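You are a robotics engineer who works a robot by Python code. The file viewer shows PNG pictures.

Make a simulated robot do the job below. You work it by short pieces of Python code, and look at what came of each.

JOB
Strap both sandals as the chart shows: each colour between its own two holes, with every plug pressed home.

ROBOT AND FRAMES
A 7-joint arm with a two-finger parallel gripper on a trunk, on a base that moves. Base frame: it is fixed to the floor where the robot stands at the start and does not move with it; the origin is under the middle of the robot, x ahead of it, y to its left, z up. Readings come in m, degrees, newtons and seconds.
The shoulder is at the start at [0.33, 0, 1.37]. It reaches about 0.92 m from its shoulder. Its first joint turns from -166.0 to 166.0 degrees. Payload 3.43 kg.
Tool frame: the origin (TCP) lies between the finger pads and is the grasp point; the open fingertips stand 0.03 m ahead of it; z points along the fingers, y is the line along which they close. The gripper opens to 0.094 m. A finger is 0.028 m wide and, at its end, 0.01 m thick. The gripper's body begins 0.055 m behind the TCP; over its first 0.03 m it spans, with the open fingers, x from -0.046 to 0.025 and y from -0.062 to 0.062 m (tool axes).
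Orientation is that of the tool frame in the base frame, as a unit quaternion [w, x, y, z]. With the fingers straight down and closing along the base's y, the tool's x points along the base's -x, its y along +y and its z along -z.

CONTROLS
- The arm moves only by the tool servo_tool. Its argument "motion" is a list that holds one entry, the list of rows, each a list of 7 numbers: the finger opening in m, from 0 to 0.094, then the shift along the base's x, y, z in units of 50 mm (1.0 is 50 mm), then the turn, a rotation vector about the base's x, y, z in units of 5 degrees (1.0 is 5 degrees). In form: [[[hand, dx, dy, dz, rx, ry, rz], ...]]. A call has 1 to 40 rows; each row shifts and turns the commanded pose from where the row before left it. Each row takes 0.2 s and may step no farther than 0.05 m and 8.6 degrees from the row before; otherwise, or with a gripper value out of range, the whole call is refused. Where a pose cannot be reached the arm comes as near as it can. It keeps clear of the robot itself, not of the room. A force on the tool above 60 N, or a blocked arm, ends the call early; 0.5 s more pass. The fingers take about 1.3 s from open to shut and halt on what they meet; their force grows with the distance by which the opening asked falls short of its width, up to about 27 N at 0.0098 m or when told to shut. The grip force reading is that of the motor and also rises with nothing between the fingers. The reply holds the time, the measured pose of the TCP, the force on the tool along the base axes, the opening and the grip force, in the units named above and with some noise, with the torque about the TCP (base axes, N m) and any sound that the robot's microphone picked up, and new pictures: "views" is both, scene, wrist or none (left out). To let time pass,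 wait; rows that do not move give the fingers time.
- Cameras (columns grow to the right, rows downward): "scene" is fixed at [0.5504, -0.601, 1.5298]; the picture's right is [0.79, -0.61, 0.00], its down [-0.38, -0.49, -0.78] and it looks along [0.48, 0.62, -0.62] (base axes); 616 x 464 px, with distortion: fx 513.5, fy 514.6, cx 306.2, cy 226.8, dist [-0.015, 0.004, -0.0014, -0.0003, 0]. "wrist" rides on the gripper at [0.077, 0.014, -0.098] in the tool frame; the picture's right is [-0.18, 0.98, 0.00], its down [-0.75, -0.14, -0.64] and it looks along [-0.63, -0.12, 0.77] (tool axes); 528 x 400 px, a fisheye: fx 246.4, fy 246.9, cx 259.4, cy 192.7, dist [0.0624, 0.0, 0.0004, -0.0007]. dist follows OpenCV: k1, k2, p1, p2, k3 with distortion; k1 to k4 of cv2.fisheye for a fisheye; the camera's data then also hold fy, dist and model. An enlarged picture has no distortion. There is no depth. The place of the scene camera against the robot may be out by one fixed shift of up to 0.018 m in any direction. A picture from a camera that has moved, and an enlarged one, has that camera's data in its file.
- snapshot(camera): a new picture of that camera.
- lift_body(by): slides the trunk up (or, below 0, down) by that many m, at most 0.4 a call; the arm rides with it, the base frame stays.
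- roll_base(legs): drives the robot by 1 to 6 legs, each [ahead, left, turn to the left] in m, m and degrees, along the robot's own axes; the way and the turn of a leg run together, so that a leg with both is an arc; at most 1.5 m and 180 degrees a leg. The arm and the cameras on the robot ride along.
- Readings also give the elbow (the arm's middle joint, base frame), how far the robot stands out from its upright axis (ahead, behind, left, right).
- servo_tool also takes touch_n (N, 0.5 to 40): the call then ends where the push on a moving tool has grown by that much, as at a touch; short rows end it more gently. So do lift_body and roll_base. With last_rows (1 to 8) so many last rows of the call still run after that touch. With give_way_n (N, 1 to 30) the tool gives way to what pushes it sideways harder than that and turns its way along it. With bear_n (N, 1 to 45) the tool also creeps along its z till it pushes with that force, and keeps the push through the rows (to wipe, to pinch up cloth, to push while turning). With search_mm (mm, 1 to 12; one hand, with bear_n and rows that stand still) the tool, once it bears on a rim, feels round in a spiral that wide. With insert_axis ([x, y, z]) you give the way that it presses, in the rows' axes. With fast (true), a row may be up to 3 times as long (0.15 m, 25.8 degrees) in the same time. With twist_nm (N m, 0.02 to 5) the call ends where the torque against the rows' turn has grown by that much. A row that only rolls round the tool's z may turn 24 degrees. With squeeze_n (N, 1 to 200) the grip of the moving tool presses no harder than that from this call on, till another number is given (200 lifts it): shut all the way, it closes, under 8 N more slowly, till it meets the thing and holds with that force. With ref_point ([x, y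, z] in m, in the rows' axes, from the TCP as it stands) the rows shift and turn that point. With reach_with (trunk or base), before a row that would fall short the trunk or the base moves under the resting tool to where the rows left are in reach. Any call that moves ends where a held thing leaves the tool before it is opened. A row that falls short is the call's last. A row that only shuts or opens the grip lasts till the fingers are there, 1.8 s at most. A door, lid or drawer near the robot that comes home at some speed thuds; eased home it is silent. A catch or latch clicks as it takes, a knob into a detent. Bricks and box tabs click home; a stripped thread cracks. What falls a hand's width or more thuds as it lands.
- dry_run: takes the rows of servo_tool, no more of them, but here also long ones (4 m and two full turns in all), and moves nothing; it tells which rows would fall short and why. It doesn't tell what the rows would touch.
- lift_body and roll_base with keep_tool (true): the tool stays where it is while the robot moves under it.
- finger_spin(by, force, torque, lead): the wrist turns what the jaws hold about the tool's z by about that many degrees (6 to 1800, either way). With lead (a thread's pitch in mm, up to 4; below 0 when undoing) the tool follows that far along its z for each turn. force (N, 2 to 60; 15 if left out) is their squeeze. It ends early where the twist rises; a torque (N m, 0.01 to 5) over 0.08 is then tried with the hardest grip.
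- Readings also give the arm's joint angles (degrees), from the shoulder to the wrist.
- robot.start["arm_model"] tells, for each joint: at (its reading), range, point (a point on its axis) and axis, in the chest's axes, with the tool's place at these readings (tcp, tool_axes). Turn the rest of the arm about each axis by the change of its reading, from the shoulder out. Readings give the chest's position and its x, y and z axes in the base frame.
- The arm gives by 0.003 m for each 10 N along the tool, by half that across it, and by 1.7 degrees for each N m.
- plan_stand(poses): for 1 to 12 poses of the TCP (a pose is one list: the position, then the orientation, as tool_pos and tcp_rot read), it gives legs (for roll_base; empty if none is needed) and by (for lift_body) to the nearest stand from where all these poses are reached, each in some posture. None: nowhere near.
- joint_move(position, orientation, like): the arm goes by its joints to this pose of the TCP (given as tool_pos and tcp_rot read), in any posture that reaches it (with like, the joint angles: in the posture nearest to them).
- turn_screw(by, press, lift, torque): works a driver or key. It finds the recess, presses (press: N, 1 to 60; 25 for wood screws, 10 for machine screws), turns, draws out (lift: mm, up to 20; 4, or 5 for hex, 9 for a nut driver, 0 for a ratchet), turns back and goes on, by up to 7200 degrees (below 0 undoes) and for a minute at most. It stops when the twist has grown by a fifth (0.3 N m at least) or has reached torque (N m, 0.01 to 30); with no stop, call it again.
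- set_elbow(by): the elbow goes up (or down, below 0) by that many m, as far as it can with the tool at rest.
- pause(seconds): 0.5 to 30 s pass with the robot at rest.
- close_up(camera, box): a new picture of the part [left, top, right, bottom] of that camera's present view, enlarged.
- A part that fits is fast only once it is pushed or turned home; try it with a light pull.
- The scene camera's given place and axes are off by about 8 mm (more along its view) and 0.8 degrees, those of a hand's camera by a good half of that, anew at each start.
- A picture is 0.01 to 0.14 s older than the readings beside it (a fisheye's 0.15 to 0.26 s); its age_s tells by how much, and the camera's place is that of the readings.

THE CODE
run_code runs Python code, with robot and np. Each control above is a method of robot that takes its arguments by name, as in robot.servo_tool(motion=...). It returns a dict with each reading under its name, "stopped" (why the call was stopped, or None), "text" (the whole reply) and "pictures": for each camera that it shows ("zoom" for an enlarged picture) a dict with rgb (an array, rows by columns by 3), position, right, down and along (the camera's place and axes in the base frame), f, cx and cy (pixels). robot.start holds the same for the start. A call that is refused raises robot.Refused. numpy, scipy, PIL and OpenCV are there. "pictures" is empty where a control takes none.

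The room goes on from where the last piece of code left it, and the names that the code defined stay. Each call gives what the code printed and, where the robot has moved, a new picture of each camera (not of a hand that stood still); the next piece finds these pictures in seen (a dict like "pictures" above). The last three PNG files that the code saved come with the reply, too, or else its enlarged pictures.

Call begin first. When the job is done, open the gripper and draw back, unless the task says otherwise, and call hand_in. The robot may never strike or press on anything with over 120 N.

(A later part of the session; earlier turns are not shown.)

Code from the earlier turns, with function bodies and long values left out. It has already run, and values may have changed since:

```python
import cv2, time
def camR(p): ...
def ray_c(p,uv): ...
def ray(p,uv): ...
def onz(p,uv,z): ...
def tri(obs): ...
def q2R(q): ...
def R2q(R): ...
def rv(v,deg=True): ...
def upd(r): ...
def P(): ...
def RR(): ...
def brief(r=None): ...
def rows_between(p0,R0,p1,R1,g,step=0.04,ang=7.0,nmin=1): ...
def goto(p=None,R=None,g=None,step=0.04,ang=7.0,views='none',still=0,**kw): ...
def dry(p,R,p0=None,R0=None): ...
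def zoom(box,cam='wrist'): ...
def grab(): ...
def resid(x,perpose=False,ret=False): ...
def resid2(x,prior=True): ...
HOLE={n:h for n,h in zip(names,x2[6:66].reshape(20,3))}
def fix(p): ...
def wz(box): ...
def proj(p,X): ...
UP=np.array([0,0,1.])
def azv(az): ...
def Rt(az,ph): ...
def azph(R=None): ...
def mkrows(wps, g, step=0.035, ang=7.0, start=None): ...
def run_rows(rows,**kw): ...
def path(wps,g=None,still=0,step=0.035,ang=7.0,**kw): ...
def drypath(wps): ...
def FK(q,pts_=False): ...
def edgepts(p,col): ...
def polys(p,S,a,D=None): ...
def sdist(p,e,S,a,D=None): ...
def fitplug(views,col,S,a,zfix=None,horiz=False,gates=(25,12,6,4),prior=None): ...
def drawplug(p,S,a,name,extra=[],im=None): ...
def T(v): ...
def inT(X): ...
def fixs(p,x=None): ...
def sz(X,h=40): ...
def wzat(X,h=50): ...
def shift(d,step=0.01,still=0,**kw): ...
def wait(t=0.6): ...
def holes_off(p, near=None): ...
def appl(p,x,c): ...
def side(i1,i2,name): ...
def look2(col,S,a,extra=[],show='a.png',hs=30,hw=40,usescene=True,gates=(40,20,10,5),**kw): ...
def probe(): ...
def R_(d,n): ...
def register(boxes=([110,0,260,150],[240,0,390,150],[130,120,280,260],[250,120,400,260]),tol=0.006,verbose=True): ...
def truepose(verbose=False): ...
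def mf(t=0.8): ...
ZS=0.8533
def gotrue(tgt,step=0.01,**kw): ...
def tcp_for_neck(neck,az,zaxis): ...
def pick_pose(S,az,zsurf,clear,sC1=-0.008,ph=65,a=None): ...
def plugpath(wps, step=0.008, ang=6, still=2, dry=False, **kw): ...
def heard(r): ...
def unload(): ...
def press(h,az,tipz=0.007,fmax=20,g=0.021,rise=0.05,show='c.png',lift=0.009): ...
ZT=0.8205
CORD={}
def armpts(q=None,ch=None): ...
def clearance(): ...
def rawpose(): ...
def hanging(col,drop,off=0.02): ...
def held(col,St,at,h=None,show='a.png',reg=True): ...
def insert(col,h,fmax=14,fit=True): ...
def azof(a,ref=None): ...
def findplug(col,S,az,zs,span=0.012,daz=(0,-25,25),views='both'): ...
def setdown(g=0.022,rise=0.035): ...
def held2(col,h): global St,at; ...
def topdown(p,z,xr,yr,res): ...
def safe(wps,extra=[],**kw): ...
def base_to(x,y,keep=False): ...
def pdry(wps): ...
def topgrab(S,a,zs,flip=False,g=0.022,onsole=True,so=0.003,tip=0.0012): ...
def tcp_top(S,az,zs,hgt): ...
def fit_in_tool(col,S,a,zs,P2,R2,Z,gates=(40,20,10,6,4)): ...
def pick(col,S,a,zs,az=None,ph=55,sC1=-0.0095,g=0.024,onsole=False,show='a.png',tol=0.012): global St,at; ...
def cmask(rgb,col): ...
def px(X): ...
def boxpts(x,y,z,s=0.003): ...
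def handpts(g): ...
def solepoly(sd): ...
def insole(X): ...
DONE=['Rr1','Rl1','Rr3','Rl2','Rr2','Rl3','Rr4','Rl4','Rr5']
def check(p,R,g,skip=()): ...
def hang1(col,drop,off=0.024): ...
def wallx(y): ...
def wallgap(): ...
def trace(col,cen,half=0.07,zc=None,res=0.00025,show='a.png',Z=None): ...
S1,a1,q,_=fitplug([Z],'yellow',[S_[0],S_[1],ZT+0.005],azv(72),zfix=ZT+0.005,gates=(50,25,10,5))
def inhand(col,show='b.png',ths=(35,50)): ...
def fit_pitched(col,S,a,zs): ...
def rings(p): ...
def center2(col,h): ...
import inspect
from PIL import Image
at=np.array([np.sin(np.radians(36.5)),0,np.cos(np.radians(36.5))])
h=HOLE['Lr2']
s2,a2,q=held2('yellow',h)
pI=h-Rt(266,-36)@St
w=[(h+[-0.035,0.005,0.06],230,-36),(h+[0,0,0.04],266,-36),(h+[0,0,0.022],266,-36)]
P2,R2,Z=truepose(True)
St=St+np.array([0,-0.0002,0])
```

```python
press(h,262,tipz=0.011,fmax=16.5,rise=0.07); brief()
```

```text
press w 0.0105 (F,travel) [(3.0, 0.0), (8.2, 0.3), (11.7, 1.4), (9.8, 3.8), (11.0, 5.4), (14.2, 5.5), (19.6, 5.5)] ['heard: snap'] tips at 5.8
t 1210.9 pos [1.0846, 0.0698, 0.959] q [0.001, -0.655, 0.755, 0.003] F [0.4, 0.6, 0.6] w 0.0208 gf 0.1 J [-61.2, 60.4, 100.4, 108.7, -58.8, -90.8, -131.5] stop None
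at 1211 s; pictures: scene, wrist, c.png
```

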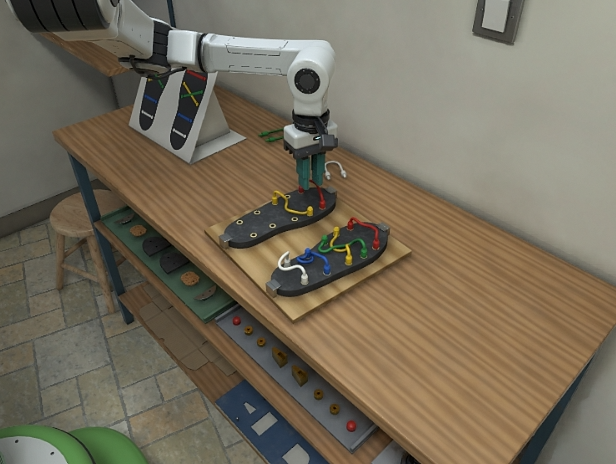

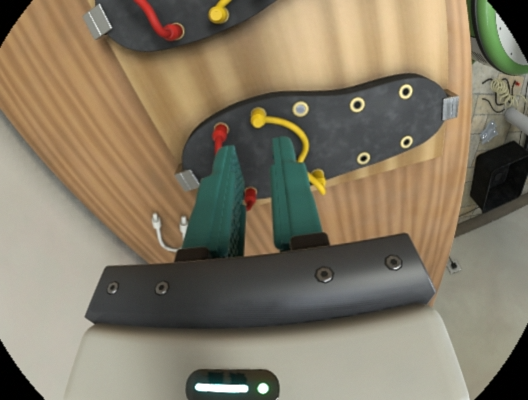

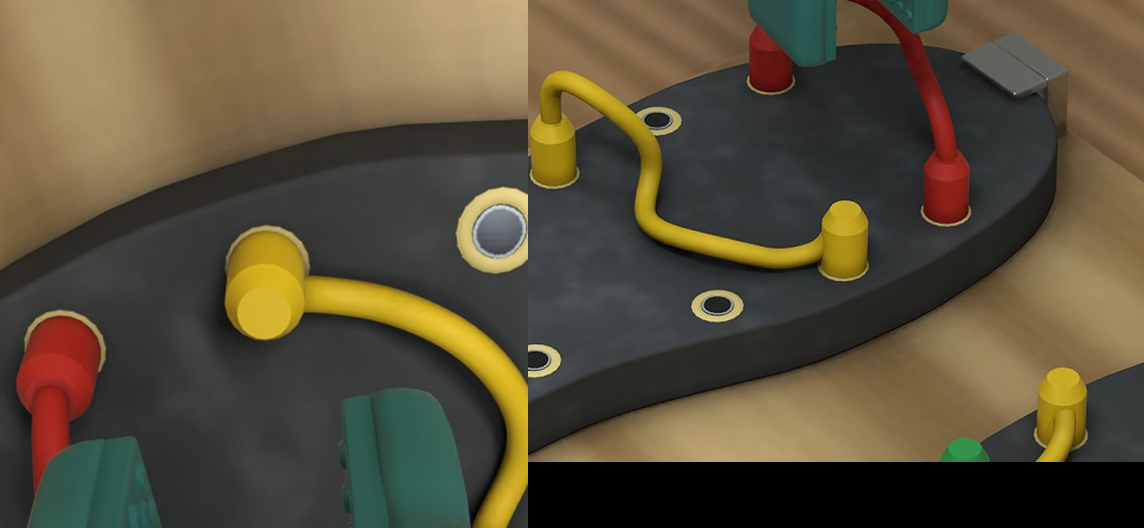

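```python
DONE.append('Lr2')
safe([(P()+[0,0,0.04],262,0),(np.array([1.10,0.12,1.0]),200,0)],still=1)
base_to(0.46,0.0,keep=True)
r=upd(robot.set_elbow(by=0.12)); clearance()
safe([(np.array([1.19,0.30,0.98]),215,0)],still=2); wait(0.5); clearance(); brief(); wallgap()
Zs=sz(np.array([1.2,0.42,0.88]),110); Image.fromarray(Zs['rgb']).resize((1232,928),Image.LANCZOS).save('a.png')
r=robot.snapshot(camera='wrist'); Image.fromarray(r['pictures']['wrist']['rgb']).resize((1056,800),Image.LANCZOS).save('b.png')
```

```text
6 every row is in reach
base [0.4614, -0.0056, 0.5] None
t 1216.6 pos [1.0993, 0.1219, 0.9997] q [0.0, -0.173, 0.985, 0.0] F [0.4, 0.4, -0.8] w 0.0208 gf 0.1 J [-82.2, 77.0, 109.0, 118.8, -69.3, -80.1, -60.0] stop None
axis clearances: chart 0.222 wall 0.291 table 0.315 elbow [0.89 0.35 1.31] wrist [1.1  0.12 1.21]
3 every row is in reach
axis clearances: chart 0.164 wall 0.201 table 0.296 elbow [0.88 0.35 1.3 ] wrist [1.19 0.3  1.19]
t 1219.5 pos [1.1888, 0.3001, 0.98] q [-0.002, -0.298, 0.954, -0.001] F [0.5, -0.8, -0.2] w 0.0208 gf 0.1 J [-80.6, 80.7, 108.0, 83.2, -82.5, -71.3, -39.7] stop None
foremost x 1.240, beyond TCP 0.051, gap to wall 0.109
at 1220 s; pictures: scene, wrist, a.png, b.png
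```

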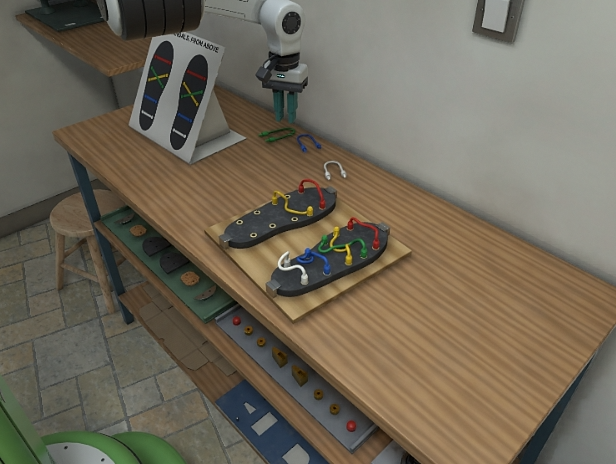

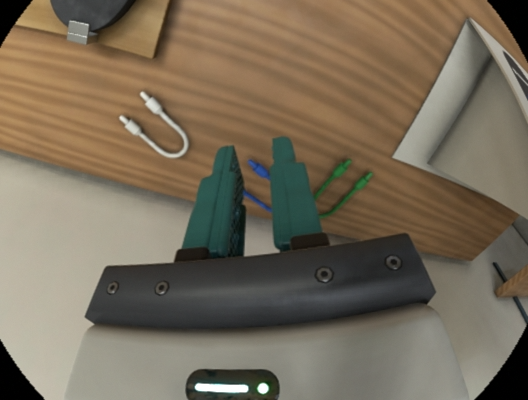

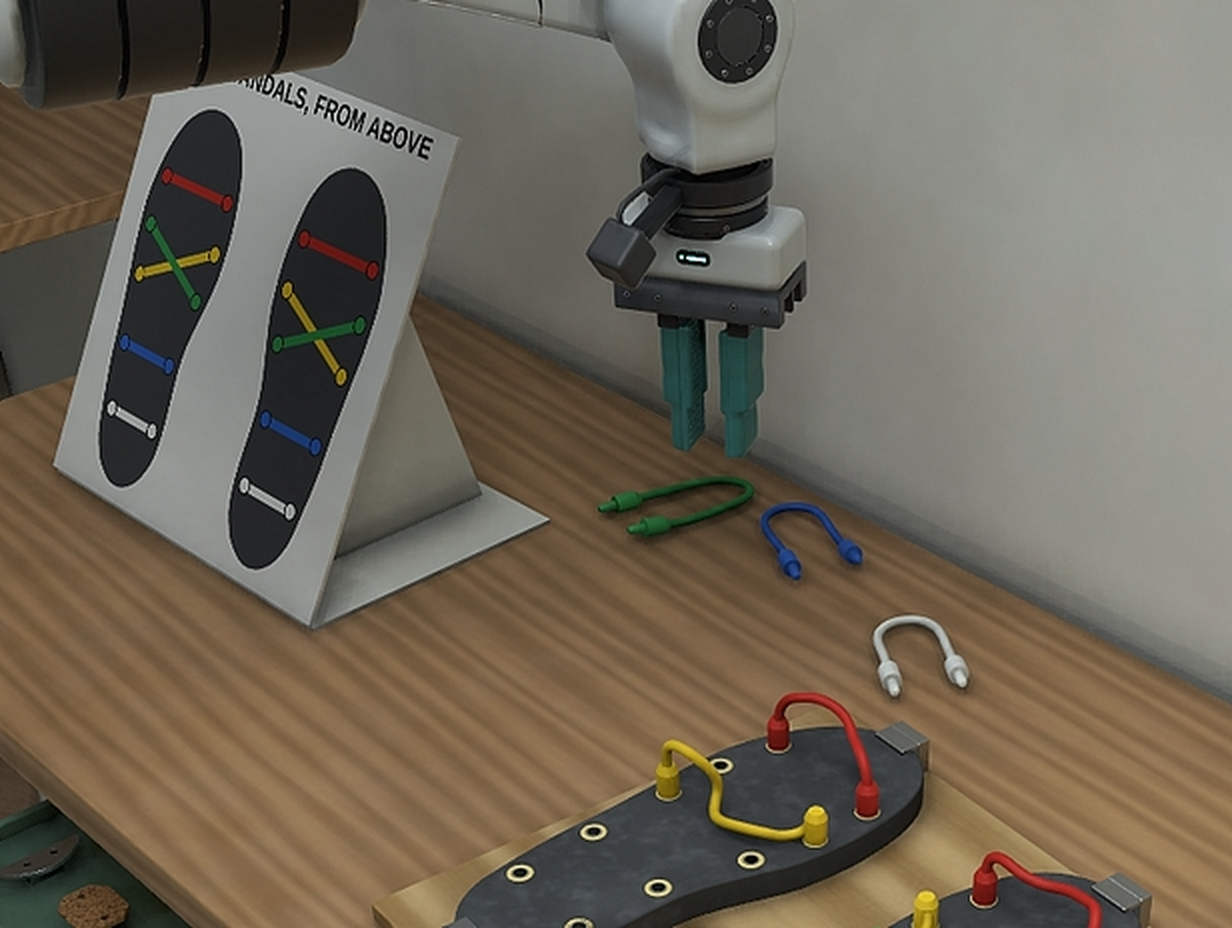

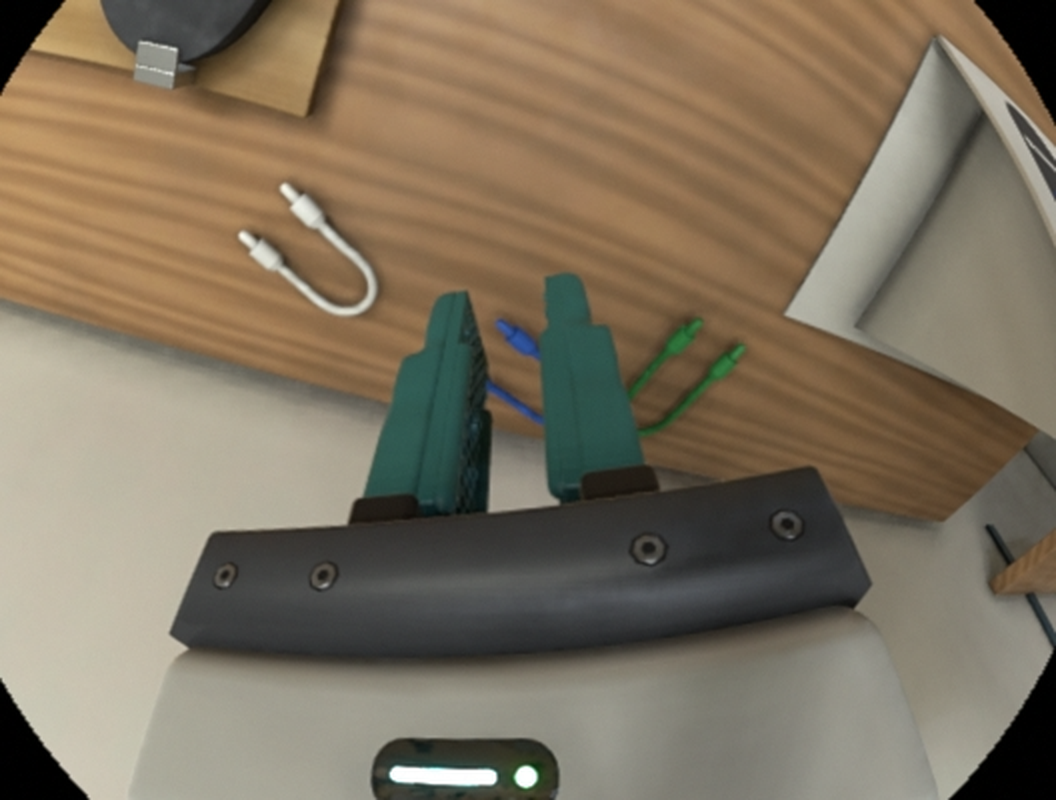

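```python
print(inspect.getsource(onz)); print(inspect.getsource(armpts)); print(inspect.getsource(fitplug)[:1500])
W=r['pictures']['wrist']
sx=Zs['rgb'].shape[1]/1232
def zs_(u,v): return np.array([(u+0.5)*sx-0.5,(v+0.5)*sx-0.5])
for nm,uv in dict(fr=(314,627),rr=(549,521),sup=(481,494),fl=(54,466)).items(): print(nm,onz(Zs,zs_(*uv),ZT))
for nm,uv in dict(fr=(938,37),rr=(785,316),sup=(855,326)).items(): print(nm,onz(W,np.array(uv)/2-0.25,ZT))
print(CORD)
```

```text
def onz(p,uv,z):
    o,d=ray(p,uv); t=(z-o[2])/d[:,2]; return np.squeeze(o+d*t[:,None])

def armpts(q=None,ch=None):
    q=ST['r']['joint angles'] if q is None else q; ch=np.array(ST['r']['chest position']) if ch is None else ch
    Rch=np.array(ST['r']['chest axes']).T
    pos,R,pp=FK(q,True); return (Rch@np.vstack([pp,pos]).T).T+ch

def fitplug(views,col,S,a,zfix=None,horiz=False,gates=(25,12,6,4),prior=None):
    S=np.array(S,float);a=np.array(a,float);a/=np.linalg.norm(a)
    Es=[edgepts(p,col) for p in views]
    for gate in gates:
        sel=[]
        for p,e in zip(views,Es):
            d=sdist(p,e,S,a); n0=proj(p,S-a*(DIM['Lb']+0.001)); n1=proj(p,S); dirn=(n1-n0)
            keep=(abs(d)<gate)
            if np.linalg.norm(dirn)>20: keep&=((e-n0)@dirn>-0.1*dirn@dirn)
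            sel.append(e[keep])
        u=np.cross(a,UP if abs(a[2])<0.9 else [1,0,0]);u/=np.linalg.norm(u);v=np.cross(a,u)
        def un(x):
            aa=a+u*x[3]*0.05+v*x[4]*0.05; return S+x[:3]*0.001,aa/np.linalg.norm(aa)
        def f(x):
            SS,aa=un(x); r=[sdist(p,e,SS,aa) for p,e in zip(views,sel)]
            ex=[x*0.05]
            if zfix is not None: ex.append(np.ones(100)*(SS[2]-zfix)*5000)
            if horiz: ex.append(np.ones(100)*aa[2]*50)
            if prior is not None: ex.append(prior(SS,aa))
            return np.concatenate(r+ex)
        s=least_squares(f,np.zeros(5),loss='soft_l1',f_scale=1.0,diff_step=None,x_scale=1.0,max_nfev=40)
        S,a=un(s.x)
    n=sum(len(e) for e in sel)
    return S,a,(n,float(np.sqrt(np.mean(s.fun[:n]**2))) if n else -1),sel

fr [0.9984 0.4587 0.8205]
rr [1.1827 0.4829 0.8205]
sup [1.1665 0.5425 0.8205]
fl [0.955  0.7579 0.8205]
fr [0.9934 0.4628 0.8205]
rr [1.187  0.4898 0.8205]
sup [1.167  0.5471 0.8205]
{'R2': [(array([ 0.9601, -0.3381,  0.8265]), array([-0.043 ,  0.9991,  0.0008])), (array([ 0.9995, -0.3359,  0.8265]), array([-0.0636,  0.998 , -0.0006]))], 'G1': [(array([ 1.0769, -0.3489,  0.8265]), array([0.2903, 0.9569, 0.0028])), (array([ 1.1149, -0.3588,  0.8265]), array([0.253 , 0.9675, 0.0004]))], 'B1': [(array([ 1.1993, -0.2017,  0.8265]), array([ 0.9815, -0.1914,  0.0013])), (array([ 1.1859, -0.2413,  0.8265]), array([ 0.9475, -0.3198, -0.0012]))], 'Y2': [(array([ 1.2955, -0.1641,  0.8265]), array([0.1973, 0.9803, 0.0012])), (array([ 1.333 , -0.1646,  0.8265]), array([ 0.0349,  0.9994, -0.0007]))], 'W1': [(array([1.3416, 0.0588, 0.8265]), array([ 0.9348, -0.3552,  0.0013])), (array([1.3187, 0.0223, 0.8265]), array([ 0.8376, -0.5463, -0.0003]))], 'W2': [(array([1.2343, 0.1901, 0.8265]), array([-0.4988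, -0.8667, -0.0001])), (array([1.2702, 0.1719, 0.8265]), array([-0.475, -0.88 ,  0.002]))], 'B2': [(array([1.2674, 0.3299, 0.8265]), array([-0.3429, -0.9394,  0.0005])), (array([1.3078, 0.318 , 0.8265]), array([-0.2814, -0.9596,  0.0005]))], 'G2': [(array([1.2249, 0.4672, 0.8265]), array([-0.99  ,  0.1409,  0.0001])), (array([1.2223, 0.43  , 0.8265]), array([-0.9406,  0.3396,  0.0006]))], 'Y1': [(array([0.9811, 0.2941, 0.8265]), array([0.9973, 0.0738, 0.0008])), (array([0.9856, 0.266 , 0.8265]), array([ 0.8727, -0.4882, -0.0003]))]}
at 1220 s; pictures: none, as the robot has not moved
```

```python
fr=np.array([0.996,0.461,ZT]); ex=np.array([0.991,0.133,0]); ey=np.array([-0.133,0.991,0])
o,d=ray(Zs,zs_(458,138)); d=d[0]; t=((fr-o)@ey)/(d@ey); topc=o+t*d; print('top corner',topc)
CH=np.array([fr+(topc-fr)*u+ey*v for u in np.linspace(0,1,30) for v in np.linspace(0,0.3,31)]+[fr+ex*a+ey*(0.06+v)+UP*z for a in np.linspace(0.03,0.18,10) for v in (0,0.05,0.1) for z in np.linspace(0,0.2,10) if z<=(0.18-a)*1.8 and z<=a*3])
def chartgap(q=None,ch=None):
    pp=armpts(q,ch); out=[]
    for i in range(1,len(pp)-1):
        seg=np.linspace(pp[i],pp[i+1],15); out.append(np.linalg.norm(seg[:,None]-CH[None],axis=2).min())
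    return np.round(out,3)
print(armpts().round(3)); print(chartgap())
def handgap(p,R,g=0.022):
    return {k:(round(float(np.linalg.norm((p+pt[::7]@R.T)[:,None]-CH[None,::3],axis=2).min()),3),round(float((wallx((p+pt@R.T)[:,1])-(p+pt@R.T)[:,0]).min()),3)) for k,pt in handpts(g).items()}
for az in (160,180,190):
    print(az,handgap(np.array([1.226,0.429,ZT+0.031]),Rt(az,0)))
```

```text
top corner [1.1436 0.4808 1.0819]
[[ 0.79  -0.001  1.468]
 [ 0.79  -0.001  1.368]
 [ 0.807  0.108  1.35 ]
 [ 0.882  0.353  1.297]
 [ 0.983  0.382  1.258]
 [ 1.189  0.299  1.186]
 [ 1.189  0.299  1.116]
 [ 1.188  0.299  0.981]]
[0.569 0.361 0.258 0.202 0.19  0.187]
160 {'fingers': (0.106, 0.094), 'body': (0.116, 0.068), 'box': (0.155, 0.064), 'wrist': (0.046, 0.043), 'cam': (0.038, 0.161)}
180 {'fingers': (0.104, 0.102), 'body': (0.1, 0.087), 'box': (0.149, 0.07), 'wrist': (0.029, 0.058), 'cam': (0.037, 0.176)}
190 {'fingers': (0.103, 0.102), 'body': (0.095, 0.087), 'box': (0.144, 0.07), 'wrist': (0.023, 0.058), 'cam': (0.041, 0.181)}
at 1220 s; pictures: none, as the robot has not moved
```

```python
safe([(np.array([1.20,0.30,0.93]),180,0)],still=1)
base_to(0.53,-0.08,keep=True)
r=upd(robot.set_elbow(by=0.10)); print(armpts().round(3)); print(chartgap()); wallgap()
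d=drypath([(np.array([1.222,0.36,0.90]),175,0),(np.array([1.226,0.429,0.88]),170,0),(np.array([1.226,0.429,0.851]),170,0)])
```

```text
3 every row is in reach
base [0.5251, -0.0773, 0.6] None
t 1223.6 pos [1.2017, 0.3007, 0.9304] q [0.003, -0.004, 1.0, -0.002] F [-0.5, -0.5, -0.2] w 0.0208 gf 0.2 J [-88.2, 77.6, 112.8, 76.2, -82.7, -65.0, 7.9] stop None
[[ 0.859 -0.074  1.473]
 [ 0.859 -0.074  1.373]
 [ 0.867  0.036  1.36 ]
 [ 0.919  0.288  1.309]
 [ 1.003  0.338  1.254]
 [ 1.2    0.3    1.136]
 [ 1.201  0.3    1.066]
 [ 1.201  0.3    0.931]]
[0.593 0.373 0.264 0.191 0.19  0.19 ]
foremost x 1.246, beyond TCP 0.044, gap to wall 0.104
3 every row is in reach
at 1224 s; pictures: scene, wrist
```

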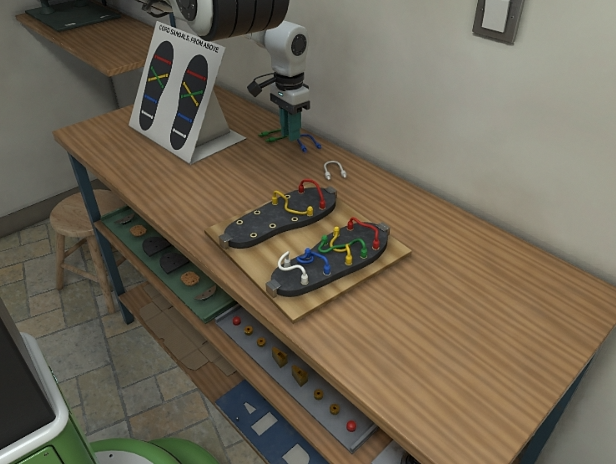

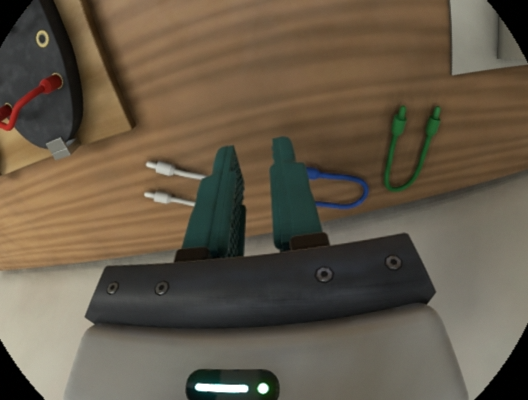

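```python
S0,a0=CORD['G2'][1]
for p in ([1.218,0.35,0.895],[1.222,0.385,0.885],[1.224,0.41,0.88]):
    r=path([(np.array(p),172,0)],g=0.024,still=2,step=0.012); print(P(),chartgap(),armpts()[4].round(3),r['stopped']); wallgap()
    if chartgap().min()<0.095: break
wait(0.5)
Z=wzat(S0,50); Zs=sz(S0,28)
S1,a1,q,_=fitplug([Z],'green',S0,a0,zfix=ZT+0.006,horiz=True,gates=(40,20,8,4)); print(S1,azof(a1),q)
side(drawplug(Z,S1,a1,None),sz(np.array([1.18,0.45,1.02]),90)['rgb'],'a.png')
```

```text
[1.2183 0.3497 0.8945] [0.586 0.343 0.231 0.144 0.152 0.159] [1.016 0.341 1.215] None
foremost x 1.265, beyond TCP 0.047, gap to wall 0.080
[1.222  0.3838 0.886 ] [0.582 0.332 0.221 0.116 0.124 0.136] [1.021 0.345 1.205] None
foremost x 1.269, beyond TCP 0.047, gap to wall 0.073
[1.2243 0.4109 0.8802] [0.58  0.322 0.211 0.097 0.107 0.123] [1.031 0.342 1.194] None
foremost x 1.274, beyond TCP 0.050, gap to wall 0.066
Traceback (most recent call last):
  File "code131", line 6, in <module>
    Z=wzat(S0,50); Zs=sz(S0,28)
                      ~~^^^^^^^
  File "code22", line 23, in sz
    s=fixs(S0); uv=proj(s,X); return fixs(zoom([max(uv[0]-h*1.33,0),max(uv[1]-h,0),min(uv[0]+h*1.33,616),min(uv[1]+h,464)],'scene'))
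  File "code22", line 18, in fixs
    p=dict(p); R=camR(p)@rv(x[:3]); p['position']=p['position']+x[3:]*0.001
TypeError: cannot convert dictionary update sequence element #0 to a sequence
at 1230 s; pictures: scene, wrist, 3586_zoom.png
```

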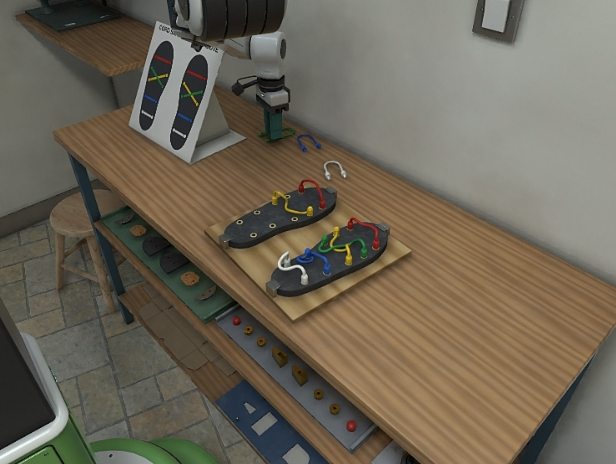

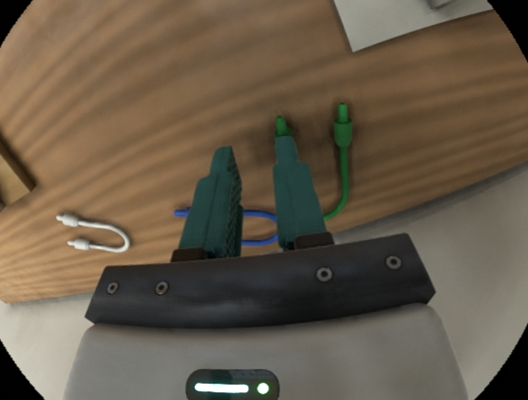

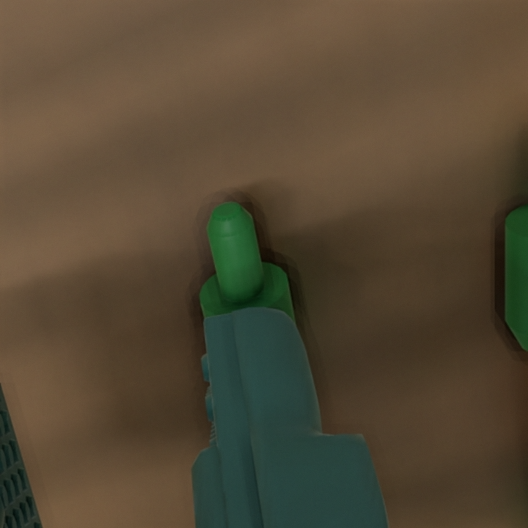

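```python
import types
G=globals(); used={}
def names(co):
    s=set()
    import dis
    for ins in dis.get_instructions(co):
        if ins.opname=='LOAD_GLOBAL': s.add(ins.argval)
    for c in co.co_consts:
        if isinstance(c,types.CodeType): s|=names(c)
    return s
for k,v in list(G.items()):
    if isinstance(v,types.FunctionType) and v.__globals__ is G:
        for n in names(v.__code__):
            if n in G and not isinstance(G[n],(types.FunctionType,types.ModuleType,type)): used.setdefault(n,[]).append(k)
for n,v in used.items(): print(n,type(G[n]).__name__,v[:6])
print(robot.start['pictures']['scene']['position'], seen['scene']['position'])
```

```text
ST dict ['upd', 'P', 'RR', 'brief', 'goto', 'dry']
robot Robot ['goto', 'dry', 'zoom', 'run_rows', 'drypath', 'wait']
ZS float ['rings', 'check', 'hang1']
CAL list ['grab', 'resid']
idx ndarray ['resid', 'resid2']
pts ndarray ['resid']
Ocs list ['resid2']
Rcs list ['resid2']
NP int ['resid2']
U ndarray ['resid2']
G dict ['resid2']
DT ndarray ['fix']
DR ndarray ['fix']
UP ndarray ['Rt', 'azph', 'fitplug', 'fit_in_tool', 'pick', 'hanging']
AM dict ['FK']
WS list ['cmask']
WV list ['cmask', '_cm']
TH ndarray ['polys']
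DIM dict ['polys', 'fitplug', 'insert', 'held2', 'hang1', 'center2']
RW ndarray ['f', 'wzat', 'held', 'truepose', 'rawpose', 'handpts']
PW ndarray ['f', 'wzat', 'held', 'truepose', 'rawpose', 'handpts']
SX ndarray ['fixs']
S0 ndarray ['sz']
W0 dict ['wzat']
Hs ndarray ['holes_off', 'register']
pz ndarray ['probe']
cz ndarray ['probe']
C1 ndarray ['pick_pose', 'pick']
St ndarray ['plugpath', 'pick', 'hanging', 'insert', 'held2', 'pdry']
ZT float ['clearance', 'trace']
at ndarray ['pick', 'insert', 'held2', 'inhand', 'center2']
HOLE dict ['solepoly', 'check']
SM ndarray ['insole']
DONE list ['check']
sx float ['zs_']
CH ndarray ['chartgap', 'handgap']
[ 0.5504 -0.601   1.5298] [ 0.5504 -0.601   1.5298]
at 1230 s; pictures: none, as the robot has not moved
```

```python
S0=dict(robot.start['pictures']['scene'])
Sg,ag=CORD['G2'][1]
path([(np.array([1.222,0.39,0.885]),170,0)],still=1,step=0.012)
r=upd(robot.set_elbow(by=0.08)); print(armpts().round(3),chartgap())
r=path([(np.array([1.221,0.412,0.875]),170,0)],g=0.024,still=2,step=0.008); print(P(),chartgap())
r=path([(np.array([1.2205,0.4305,0.868]),168,0)],g=0.024,still=2,step=0.005,touch_n=3); print(P(),chartgap(),r['stopped']); wallgap()
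wait(0.5)
Z=wzat(Sg,50)
S1,a1,q,_=fitplug([Z],'green',Sg,ag,zfix=ZT+0.006,horiz=True,gates=(40,20,8,4)); print(S1,azof(a1),q)
side(drawplug(Z,S1,a1,None),sz(np.array([1.18,0.45,1.02]),90)['rgb'],'a.png')
```

```text
[[ 0.859 -0.074  1.471]
 [ 0.859 -0.074  1.371]
 [ 0.894  0.031  1.359]
 [ 0.993  0.267  1.299]
 [ 1.051  0.345  1.244]
 [ 1.221  0.389  1.091]
 [ 1.221  0.39   1.021]
 [ 1.221  0.39   0.886]] [0.584 0.34  0.231 0.116 0.12  0.133]
[1.2196 0.4099 0.875 ] [0.58  0.327 0.217 0.095 0.102 0.121]
[1.221  0.4322 0.8675] [0.577 0.316 0.206 0.082 0.092 0.117] None
foremost x 1.271, beyond TCP 0.050, gap to wall 0.067
[1.221  0.4275 0.8265] 177.5208336633348 (418, 1.628201524820926)
at 1235 s; pictures: scene, wrist, a.png
```

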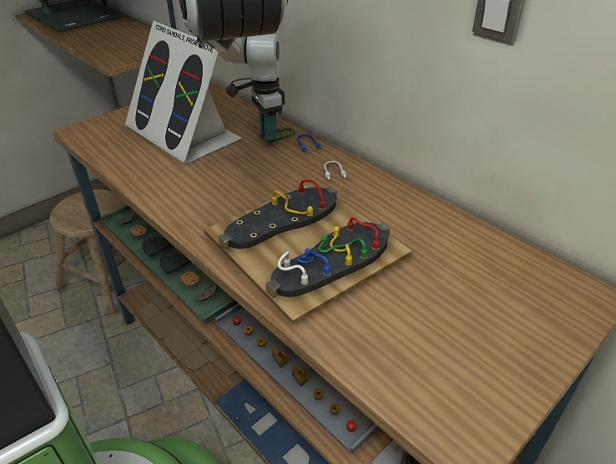

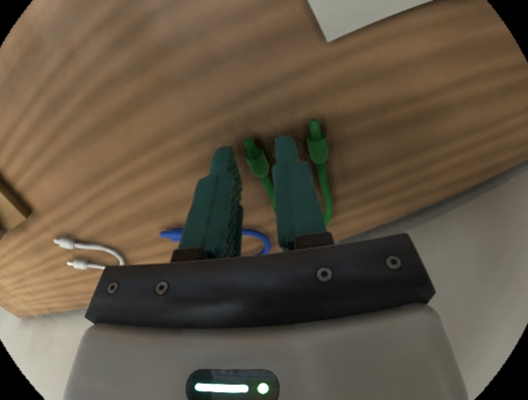

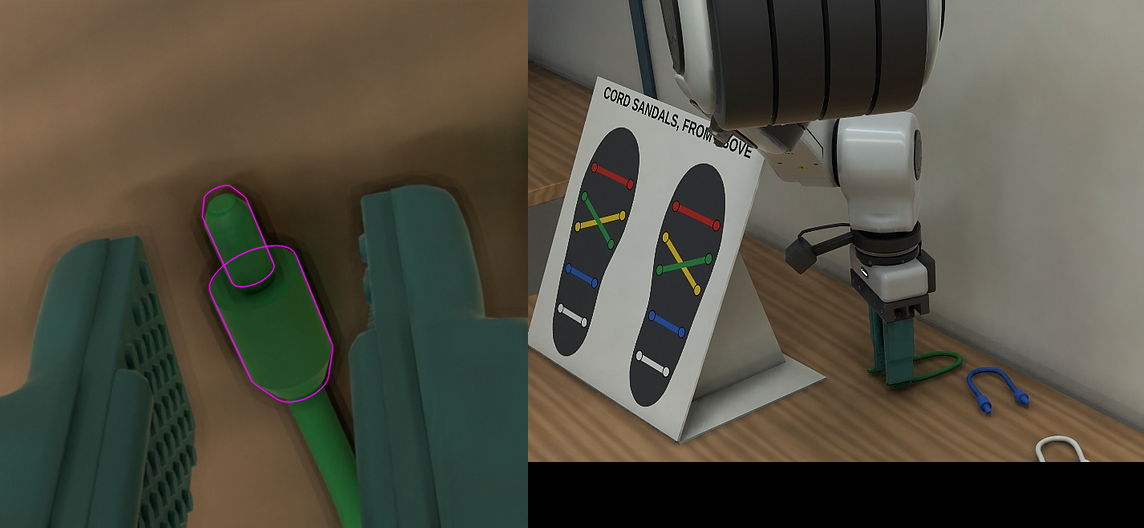

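```python
print(mf(0.5))
r=path([(np.array([1.221,0.41,0.875]),170,0),(np.array([1.218,0.34,0.895]),172,0)],still=2,step=0.006); wait(0.5); print(P(),chartgap())
Zs=sz(np.array([1.2,0.42,0.88]),110); Image.fromarray(Zs['rgb']).resize((1232,928),Image.LANCZOS).save('a.png')
W=robot.snapshot(camera='wrist')['pictures']['wrist']; Image.fromarray(W['rgb']).resize((1056,800),Image.LANCZOS).save('b.png')
```

```text
[-0.34  0.2  -0.11]
[1.2194 0.339  0.8948] [0.586 0.346 0.236 0.153 0.161 0.168]
at 1240 s; pictures: scene, wrist, a.png, b.png
```

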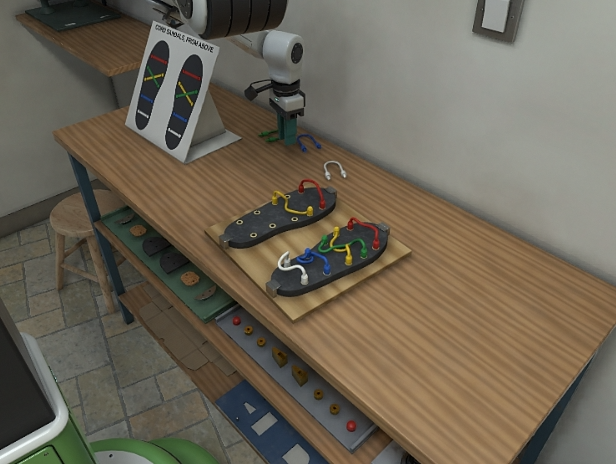

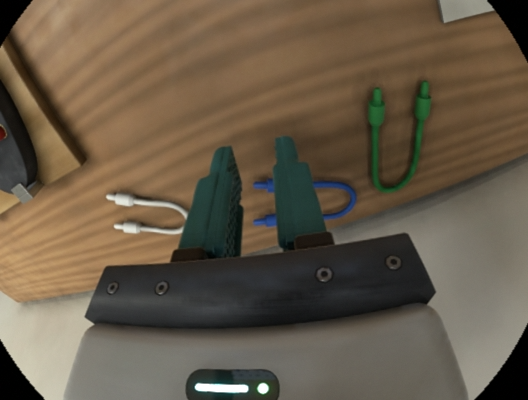

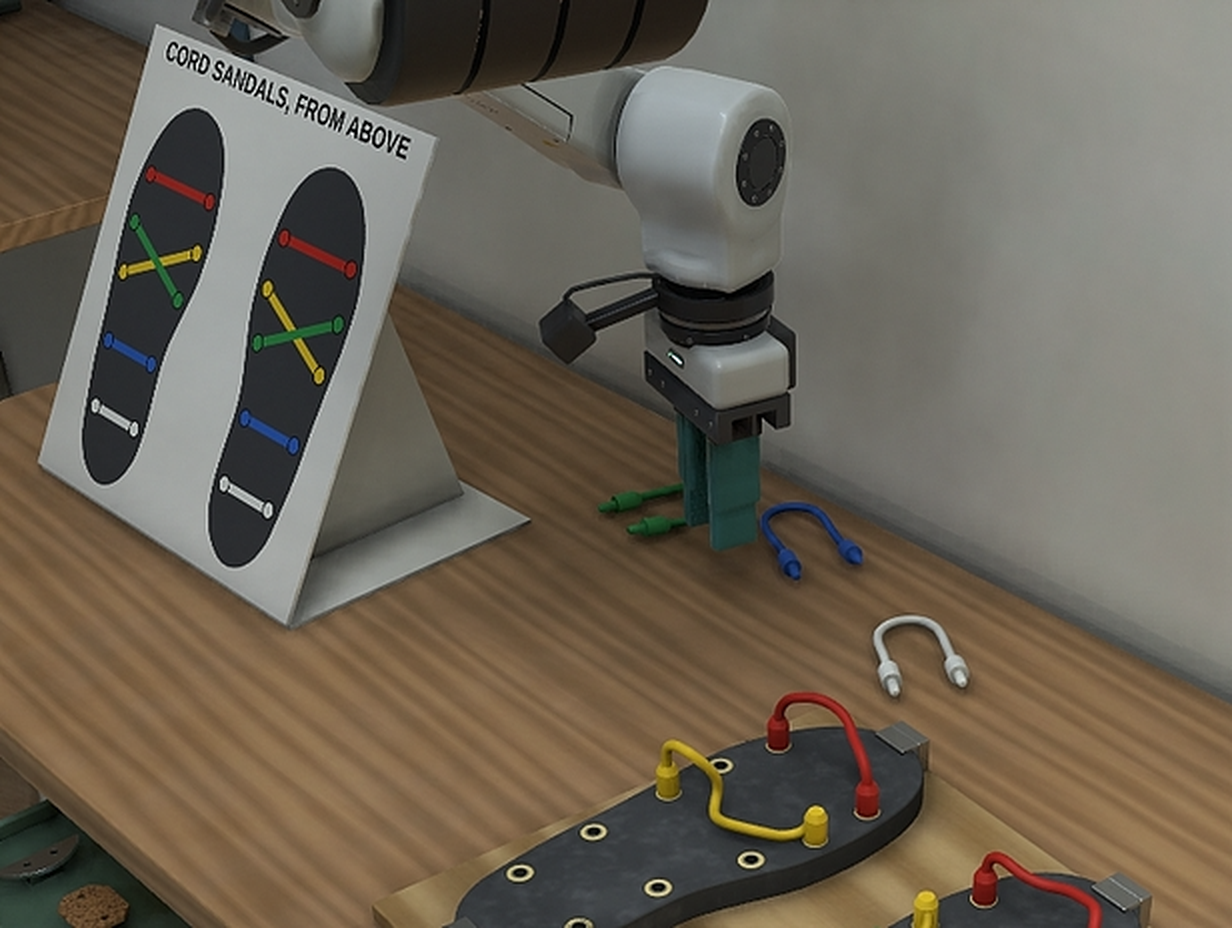

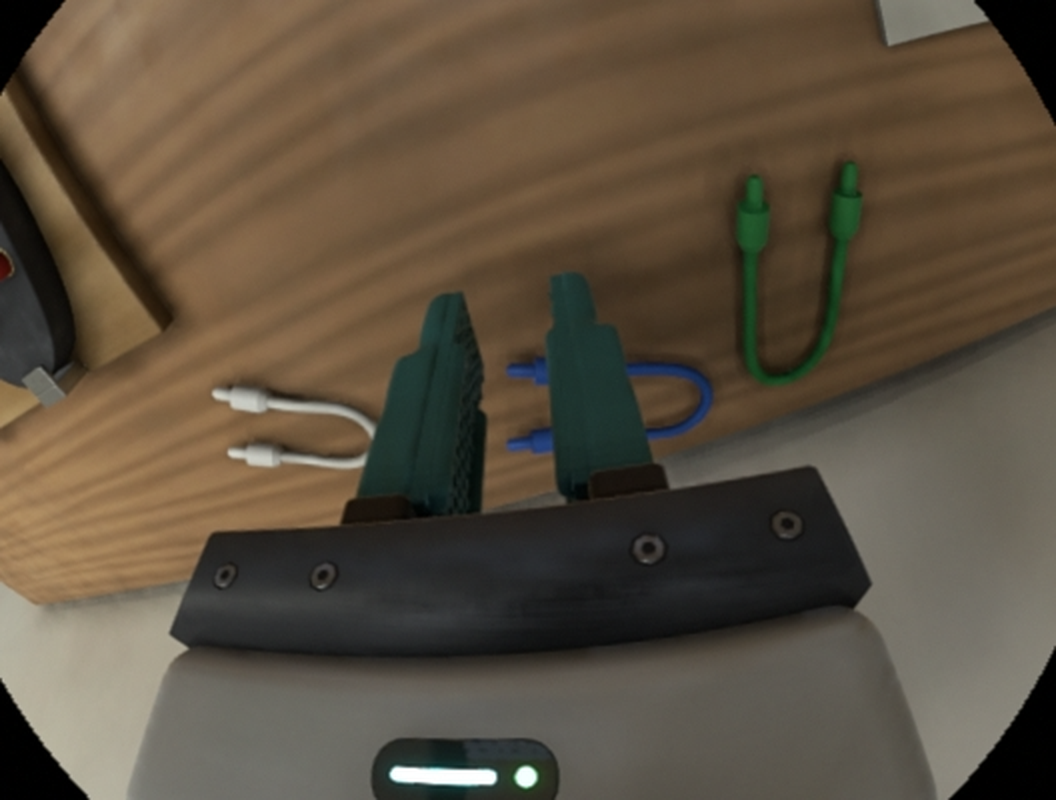

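```python
new={nm:onz(Zs,zs_(*uv),ZT) for nm,uv in dict(fr=(291,627),rr=(530,521),fl=(38,464)).items()}
old=dict(fr=[0.9984,0.4587,ZT],rr=[1.1827,0.4829,ZT],fl=[0.955,0.7579,ZT])
for k in new: print(k,((new[k]-old[k])*1000).round(1))
CH=np.vstack([CH+(new['fr']-old['fr'])])
Sb,ab=CORD['B2'][0]
Z=wzat(Sb,50)
safe([(np.array([1.22,0.30,0.92]),200,0),(np.array([1.245,0.315,0.90]),245,0)],[(np.array([1.266,0.327,0.851]),248,0),(np.array([1.22,0.25,1.02]),200,0),(np.array([1.15,-0.1,1.02]),60,0),(np.array([1.07,-0.28,0.98]),0,0),(np.array([1.17,-0.28,0.851]),0,0)],g=0.024,still=2,step=0.015); wait(0.5); print(chartgap()); wallgap(); brief()
Z=wzat(Sb,50)
S1,a1,q,_=fitplug([Z],'blue',Sb,ab,zfix=ZT+0.006,horiz=True,gates=(40,20,8,4)); print(S1,azof(a1),q)
side(drawplug(Z,S1,a1,None),sz(np.array([1.25,0.33,0.95]),90)['rgb'],'a.png')
```

```text
fr [-11.1   8.6   0. ]
rr [-9.8  7.7  0. ]
fl [-7.5  9.6  0. ]
30 every row is in reach
[0.586 0.338 0.232 0.186 0.207 0.212]
foremost x 1.298, beyond TCP 0.053, gap to wall 0.050
t 1243.5 pos [1.2445, 0.3159, 0.8994] q [0.0, -0.537, 0.844, 0.0] F [0.3, -0.4, 0.3] w 0.0237 gf 0.1 J [-77.2, 78.6, 120.8, 61.1, -94.9, -57.7, -50.1] stop None
[1.2672 0.3318 0.8265] 248.53518711070367 (377, 1.1491502536325933)
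at 1244 s; pictures: scene, wrist, a.png
```

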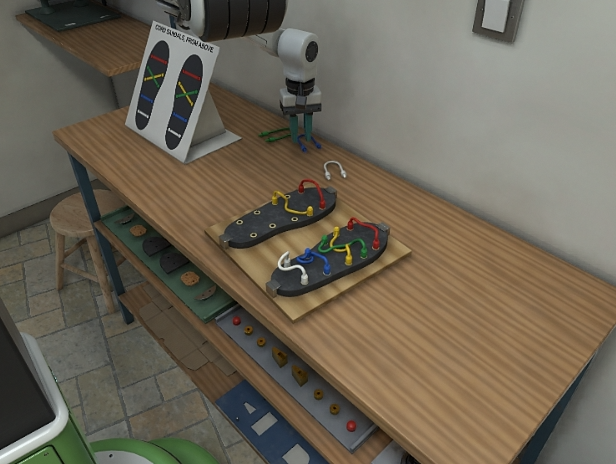

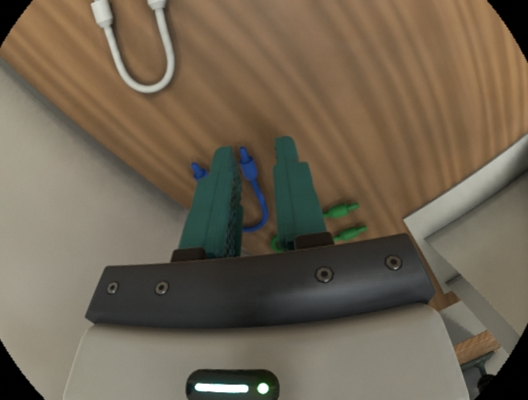

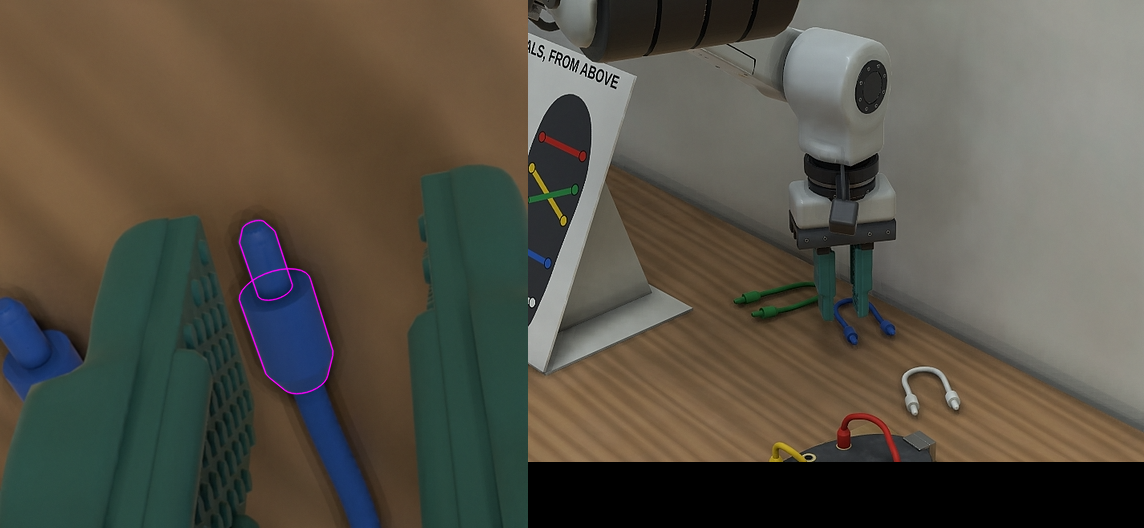

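```python
topgrab(S1,a1,ZT,onsole=False); wallgap(); print(chartgap())
azb=azph()[0]
path([(P()+[-0.004,-0.006,0.03],azb,0)],step=0.008)
path([(np.array([1.24,0.32,0.96]),azb,0),(np.array([1.215,0.30,1.03]),230,0)],step=0.012,still=3); wait(1.0); brief()
Image.fromarray(sz(np.array([1.22,0.3,0.92]),70)['rgb']).save('a.png')
```

```text
top grip 0.0105
foremost x 1.317, beyond TCP 0.053, gap to wall 0.030
[0.58  0.319 0.212 0.174 0.207 0.224]
t 1256.0 pos [1.2143, 0.3002, 1.0288] q [0.003, -0.424, 0.906, -0.001] F [-0.5, 0.5, -1.8] w 0.0105 gf 27.0 J [-89.8, 83.5, 104.1, 82.7, -85.2, -75.0, -44.0] stop None
at 1256 s; pictures: scene, wrist, a.png
```

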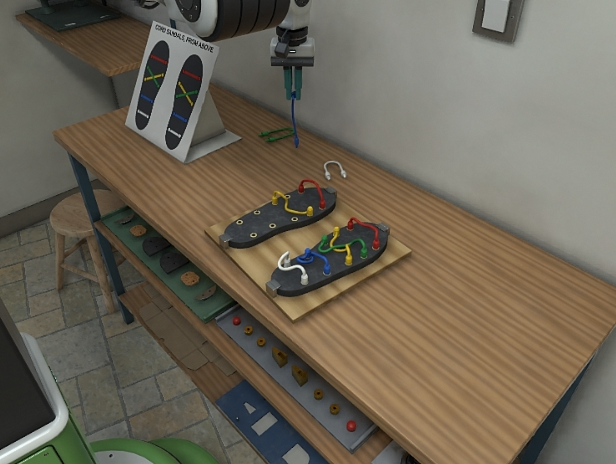

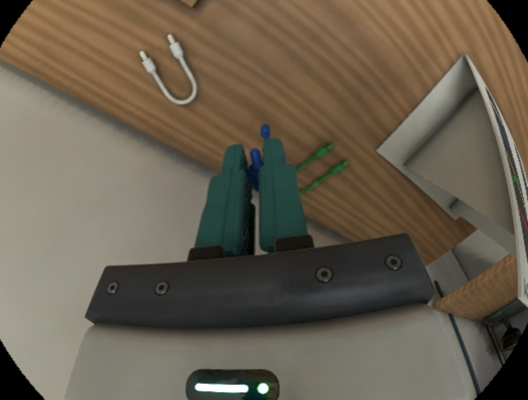

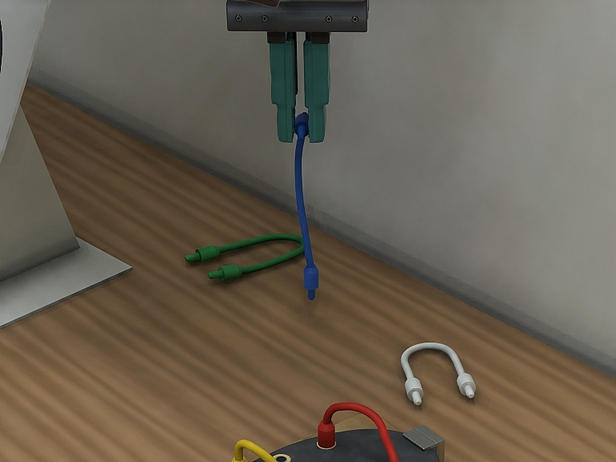

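```python
w=[(np.array([1.215,0.15,1.06]),170,0),(np.array([1.21,-0.2,1.06]),40,0),(np.array([1.06,-0.28,1.02]),0,0)]
safe(w,[(tcp_top([1.17,-0.28],0,ZT,0.0),0,0)],step=0.025,still=3); wait(1.5); brief(); print(chartgap())
Image.fromarray(sz(np.array([1.06,-0.28,0.92]),90)['rgb']).save('a.png')
```

```text
21 every row is in reach
t 1265.2 pos [1.0612, -0.2771, 1.0227] q [0.001, 1.0, 0.002, 0.003] F [0.5, -0.9, 0.1] w 0.0105 gf 26.9 J [-19.3, 77.4, 108.8, 128.4, -68.1, -83.5, 67.8] stop None
[0.613 0.519 0.519 0.612 0.772 0.759]
at 1265 s; pictures: scene, wrist, a.png
```

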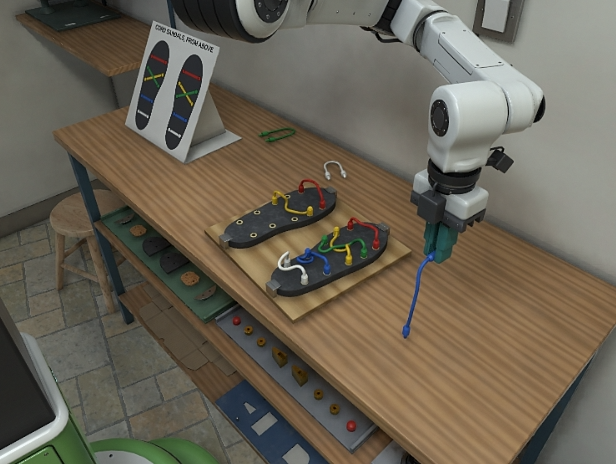

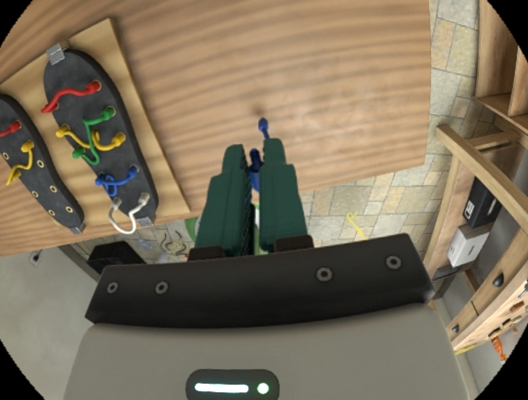

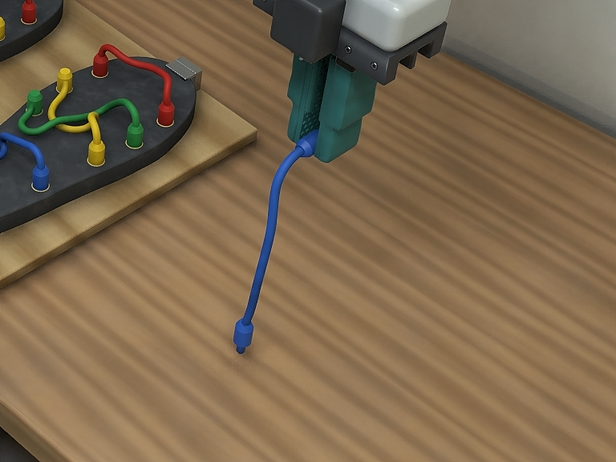

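```python
w=[(tcp_top([1.05,-0.28],0,ZT,0.135),0,0),(tcp_top([1.085,-0.28],0,ZT,0.11),0,0),(tcp_top([1.13,-0.28],0,ZT,0.06),0,0),(tcp_top([1.16,-0.28],0,ZT,0.02),0,0),(tcp_top([1.175,-0.28],0,ZT,0.006),0,0)]
path(w,step=0.008,still=1); setdown(rise=0.06)
Z=wzat(np.array([1.175,-0.28,ZT+0.006]),50)
SBl,aBl,q,_=fitplug([Z],'blue',np.array([1.175,-0.28,ZT+0.006]),azv(0),zfix=ZT+0.006,horiz=True,gates=(50,20,8,4)); print(SBl,azof(aBl,0),q)
sw=robot.close_up(camera='scene',box=[455,0,540,64])['pictures']['zoom']['rgb']
st=cv2.resize(S0['rgb'][0:64,455:540],(sw.shape[1],sw.shape[0]),interpolation=cv2.INTER_CUBIC)
side(drawplug(Z,SBl,aBl,None),sz(np.array([1.12,-0.28,0.83]),70)['rgb'],'a.png'); side(st,sw,'b.png')
```

```text
STOPPED stopped in row 5: the force on the tool changed by as much as was asked; the commanded pose now lies on the row's line, as far along as the tool got
[ 1.1746 -0.2843  0.8265] 1.022101684063848 (382, 1.268714773752192)
at 1278 s; pictures: scene, wrist, a.png, b.png
```

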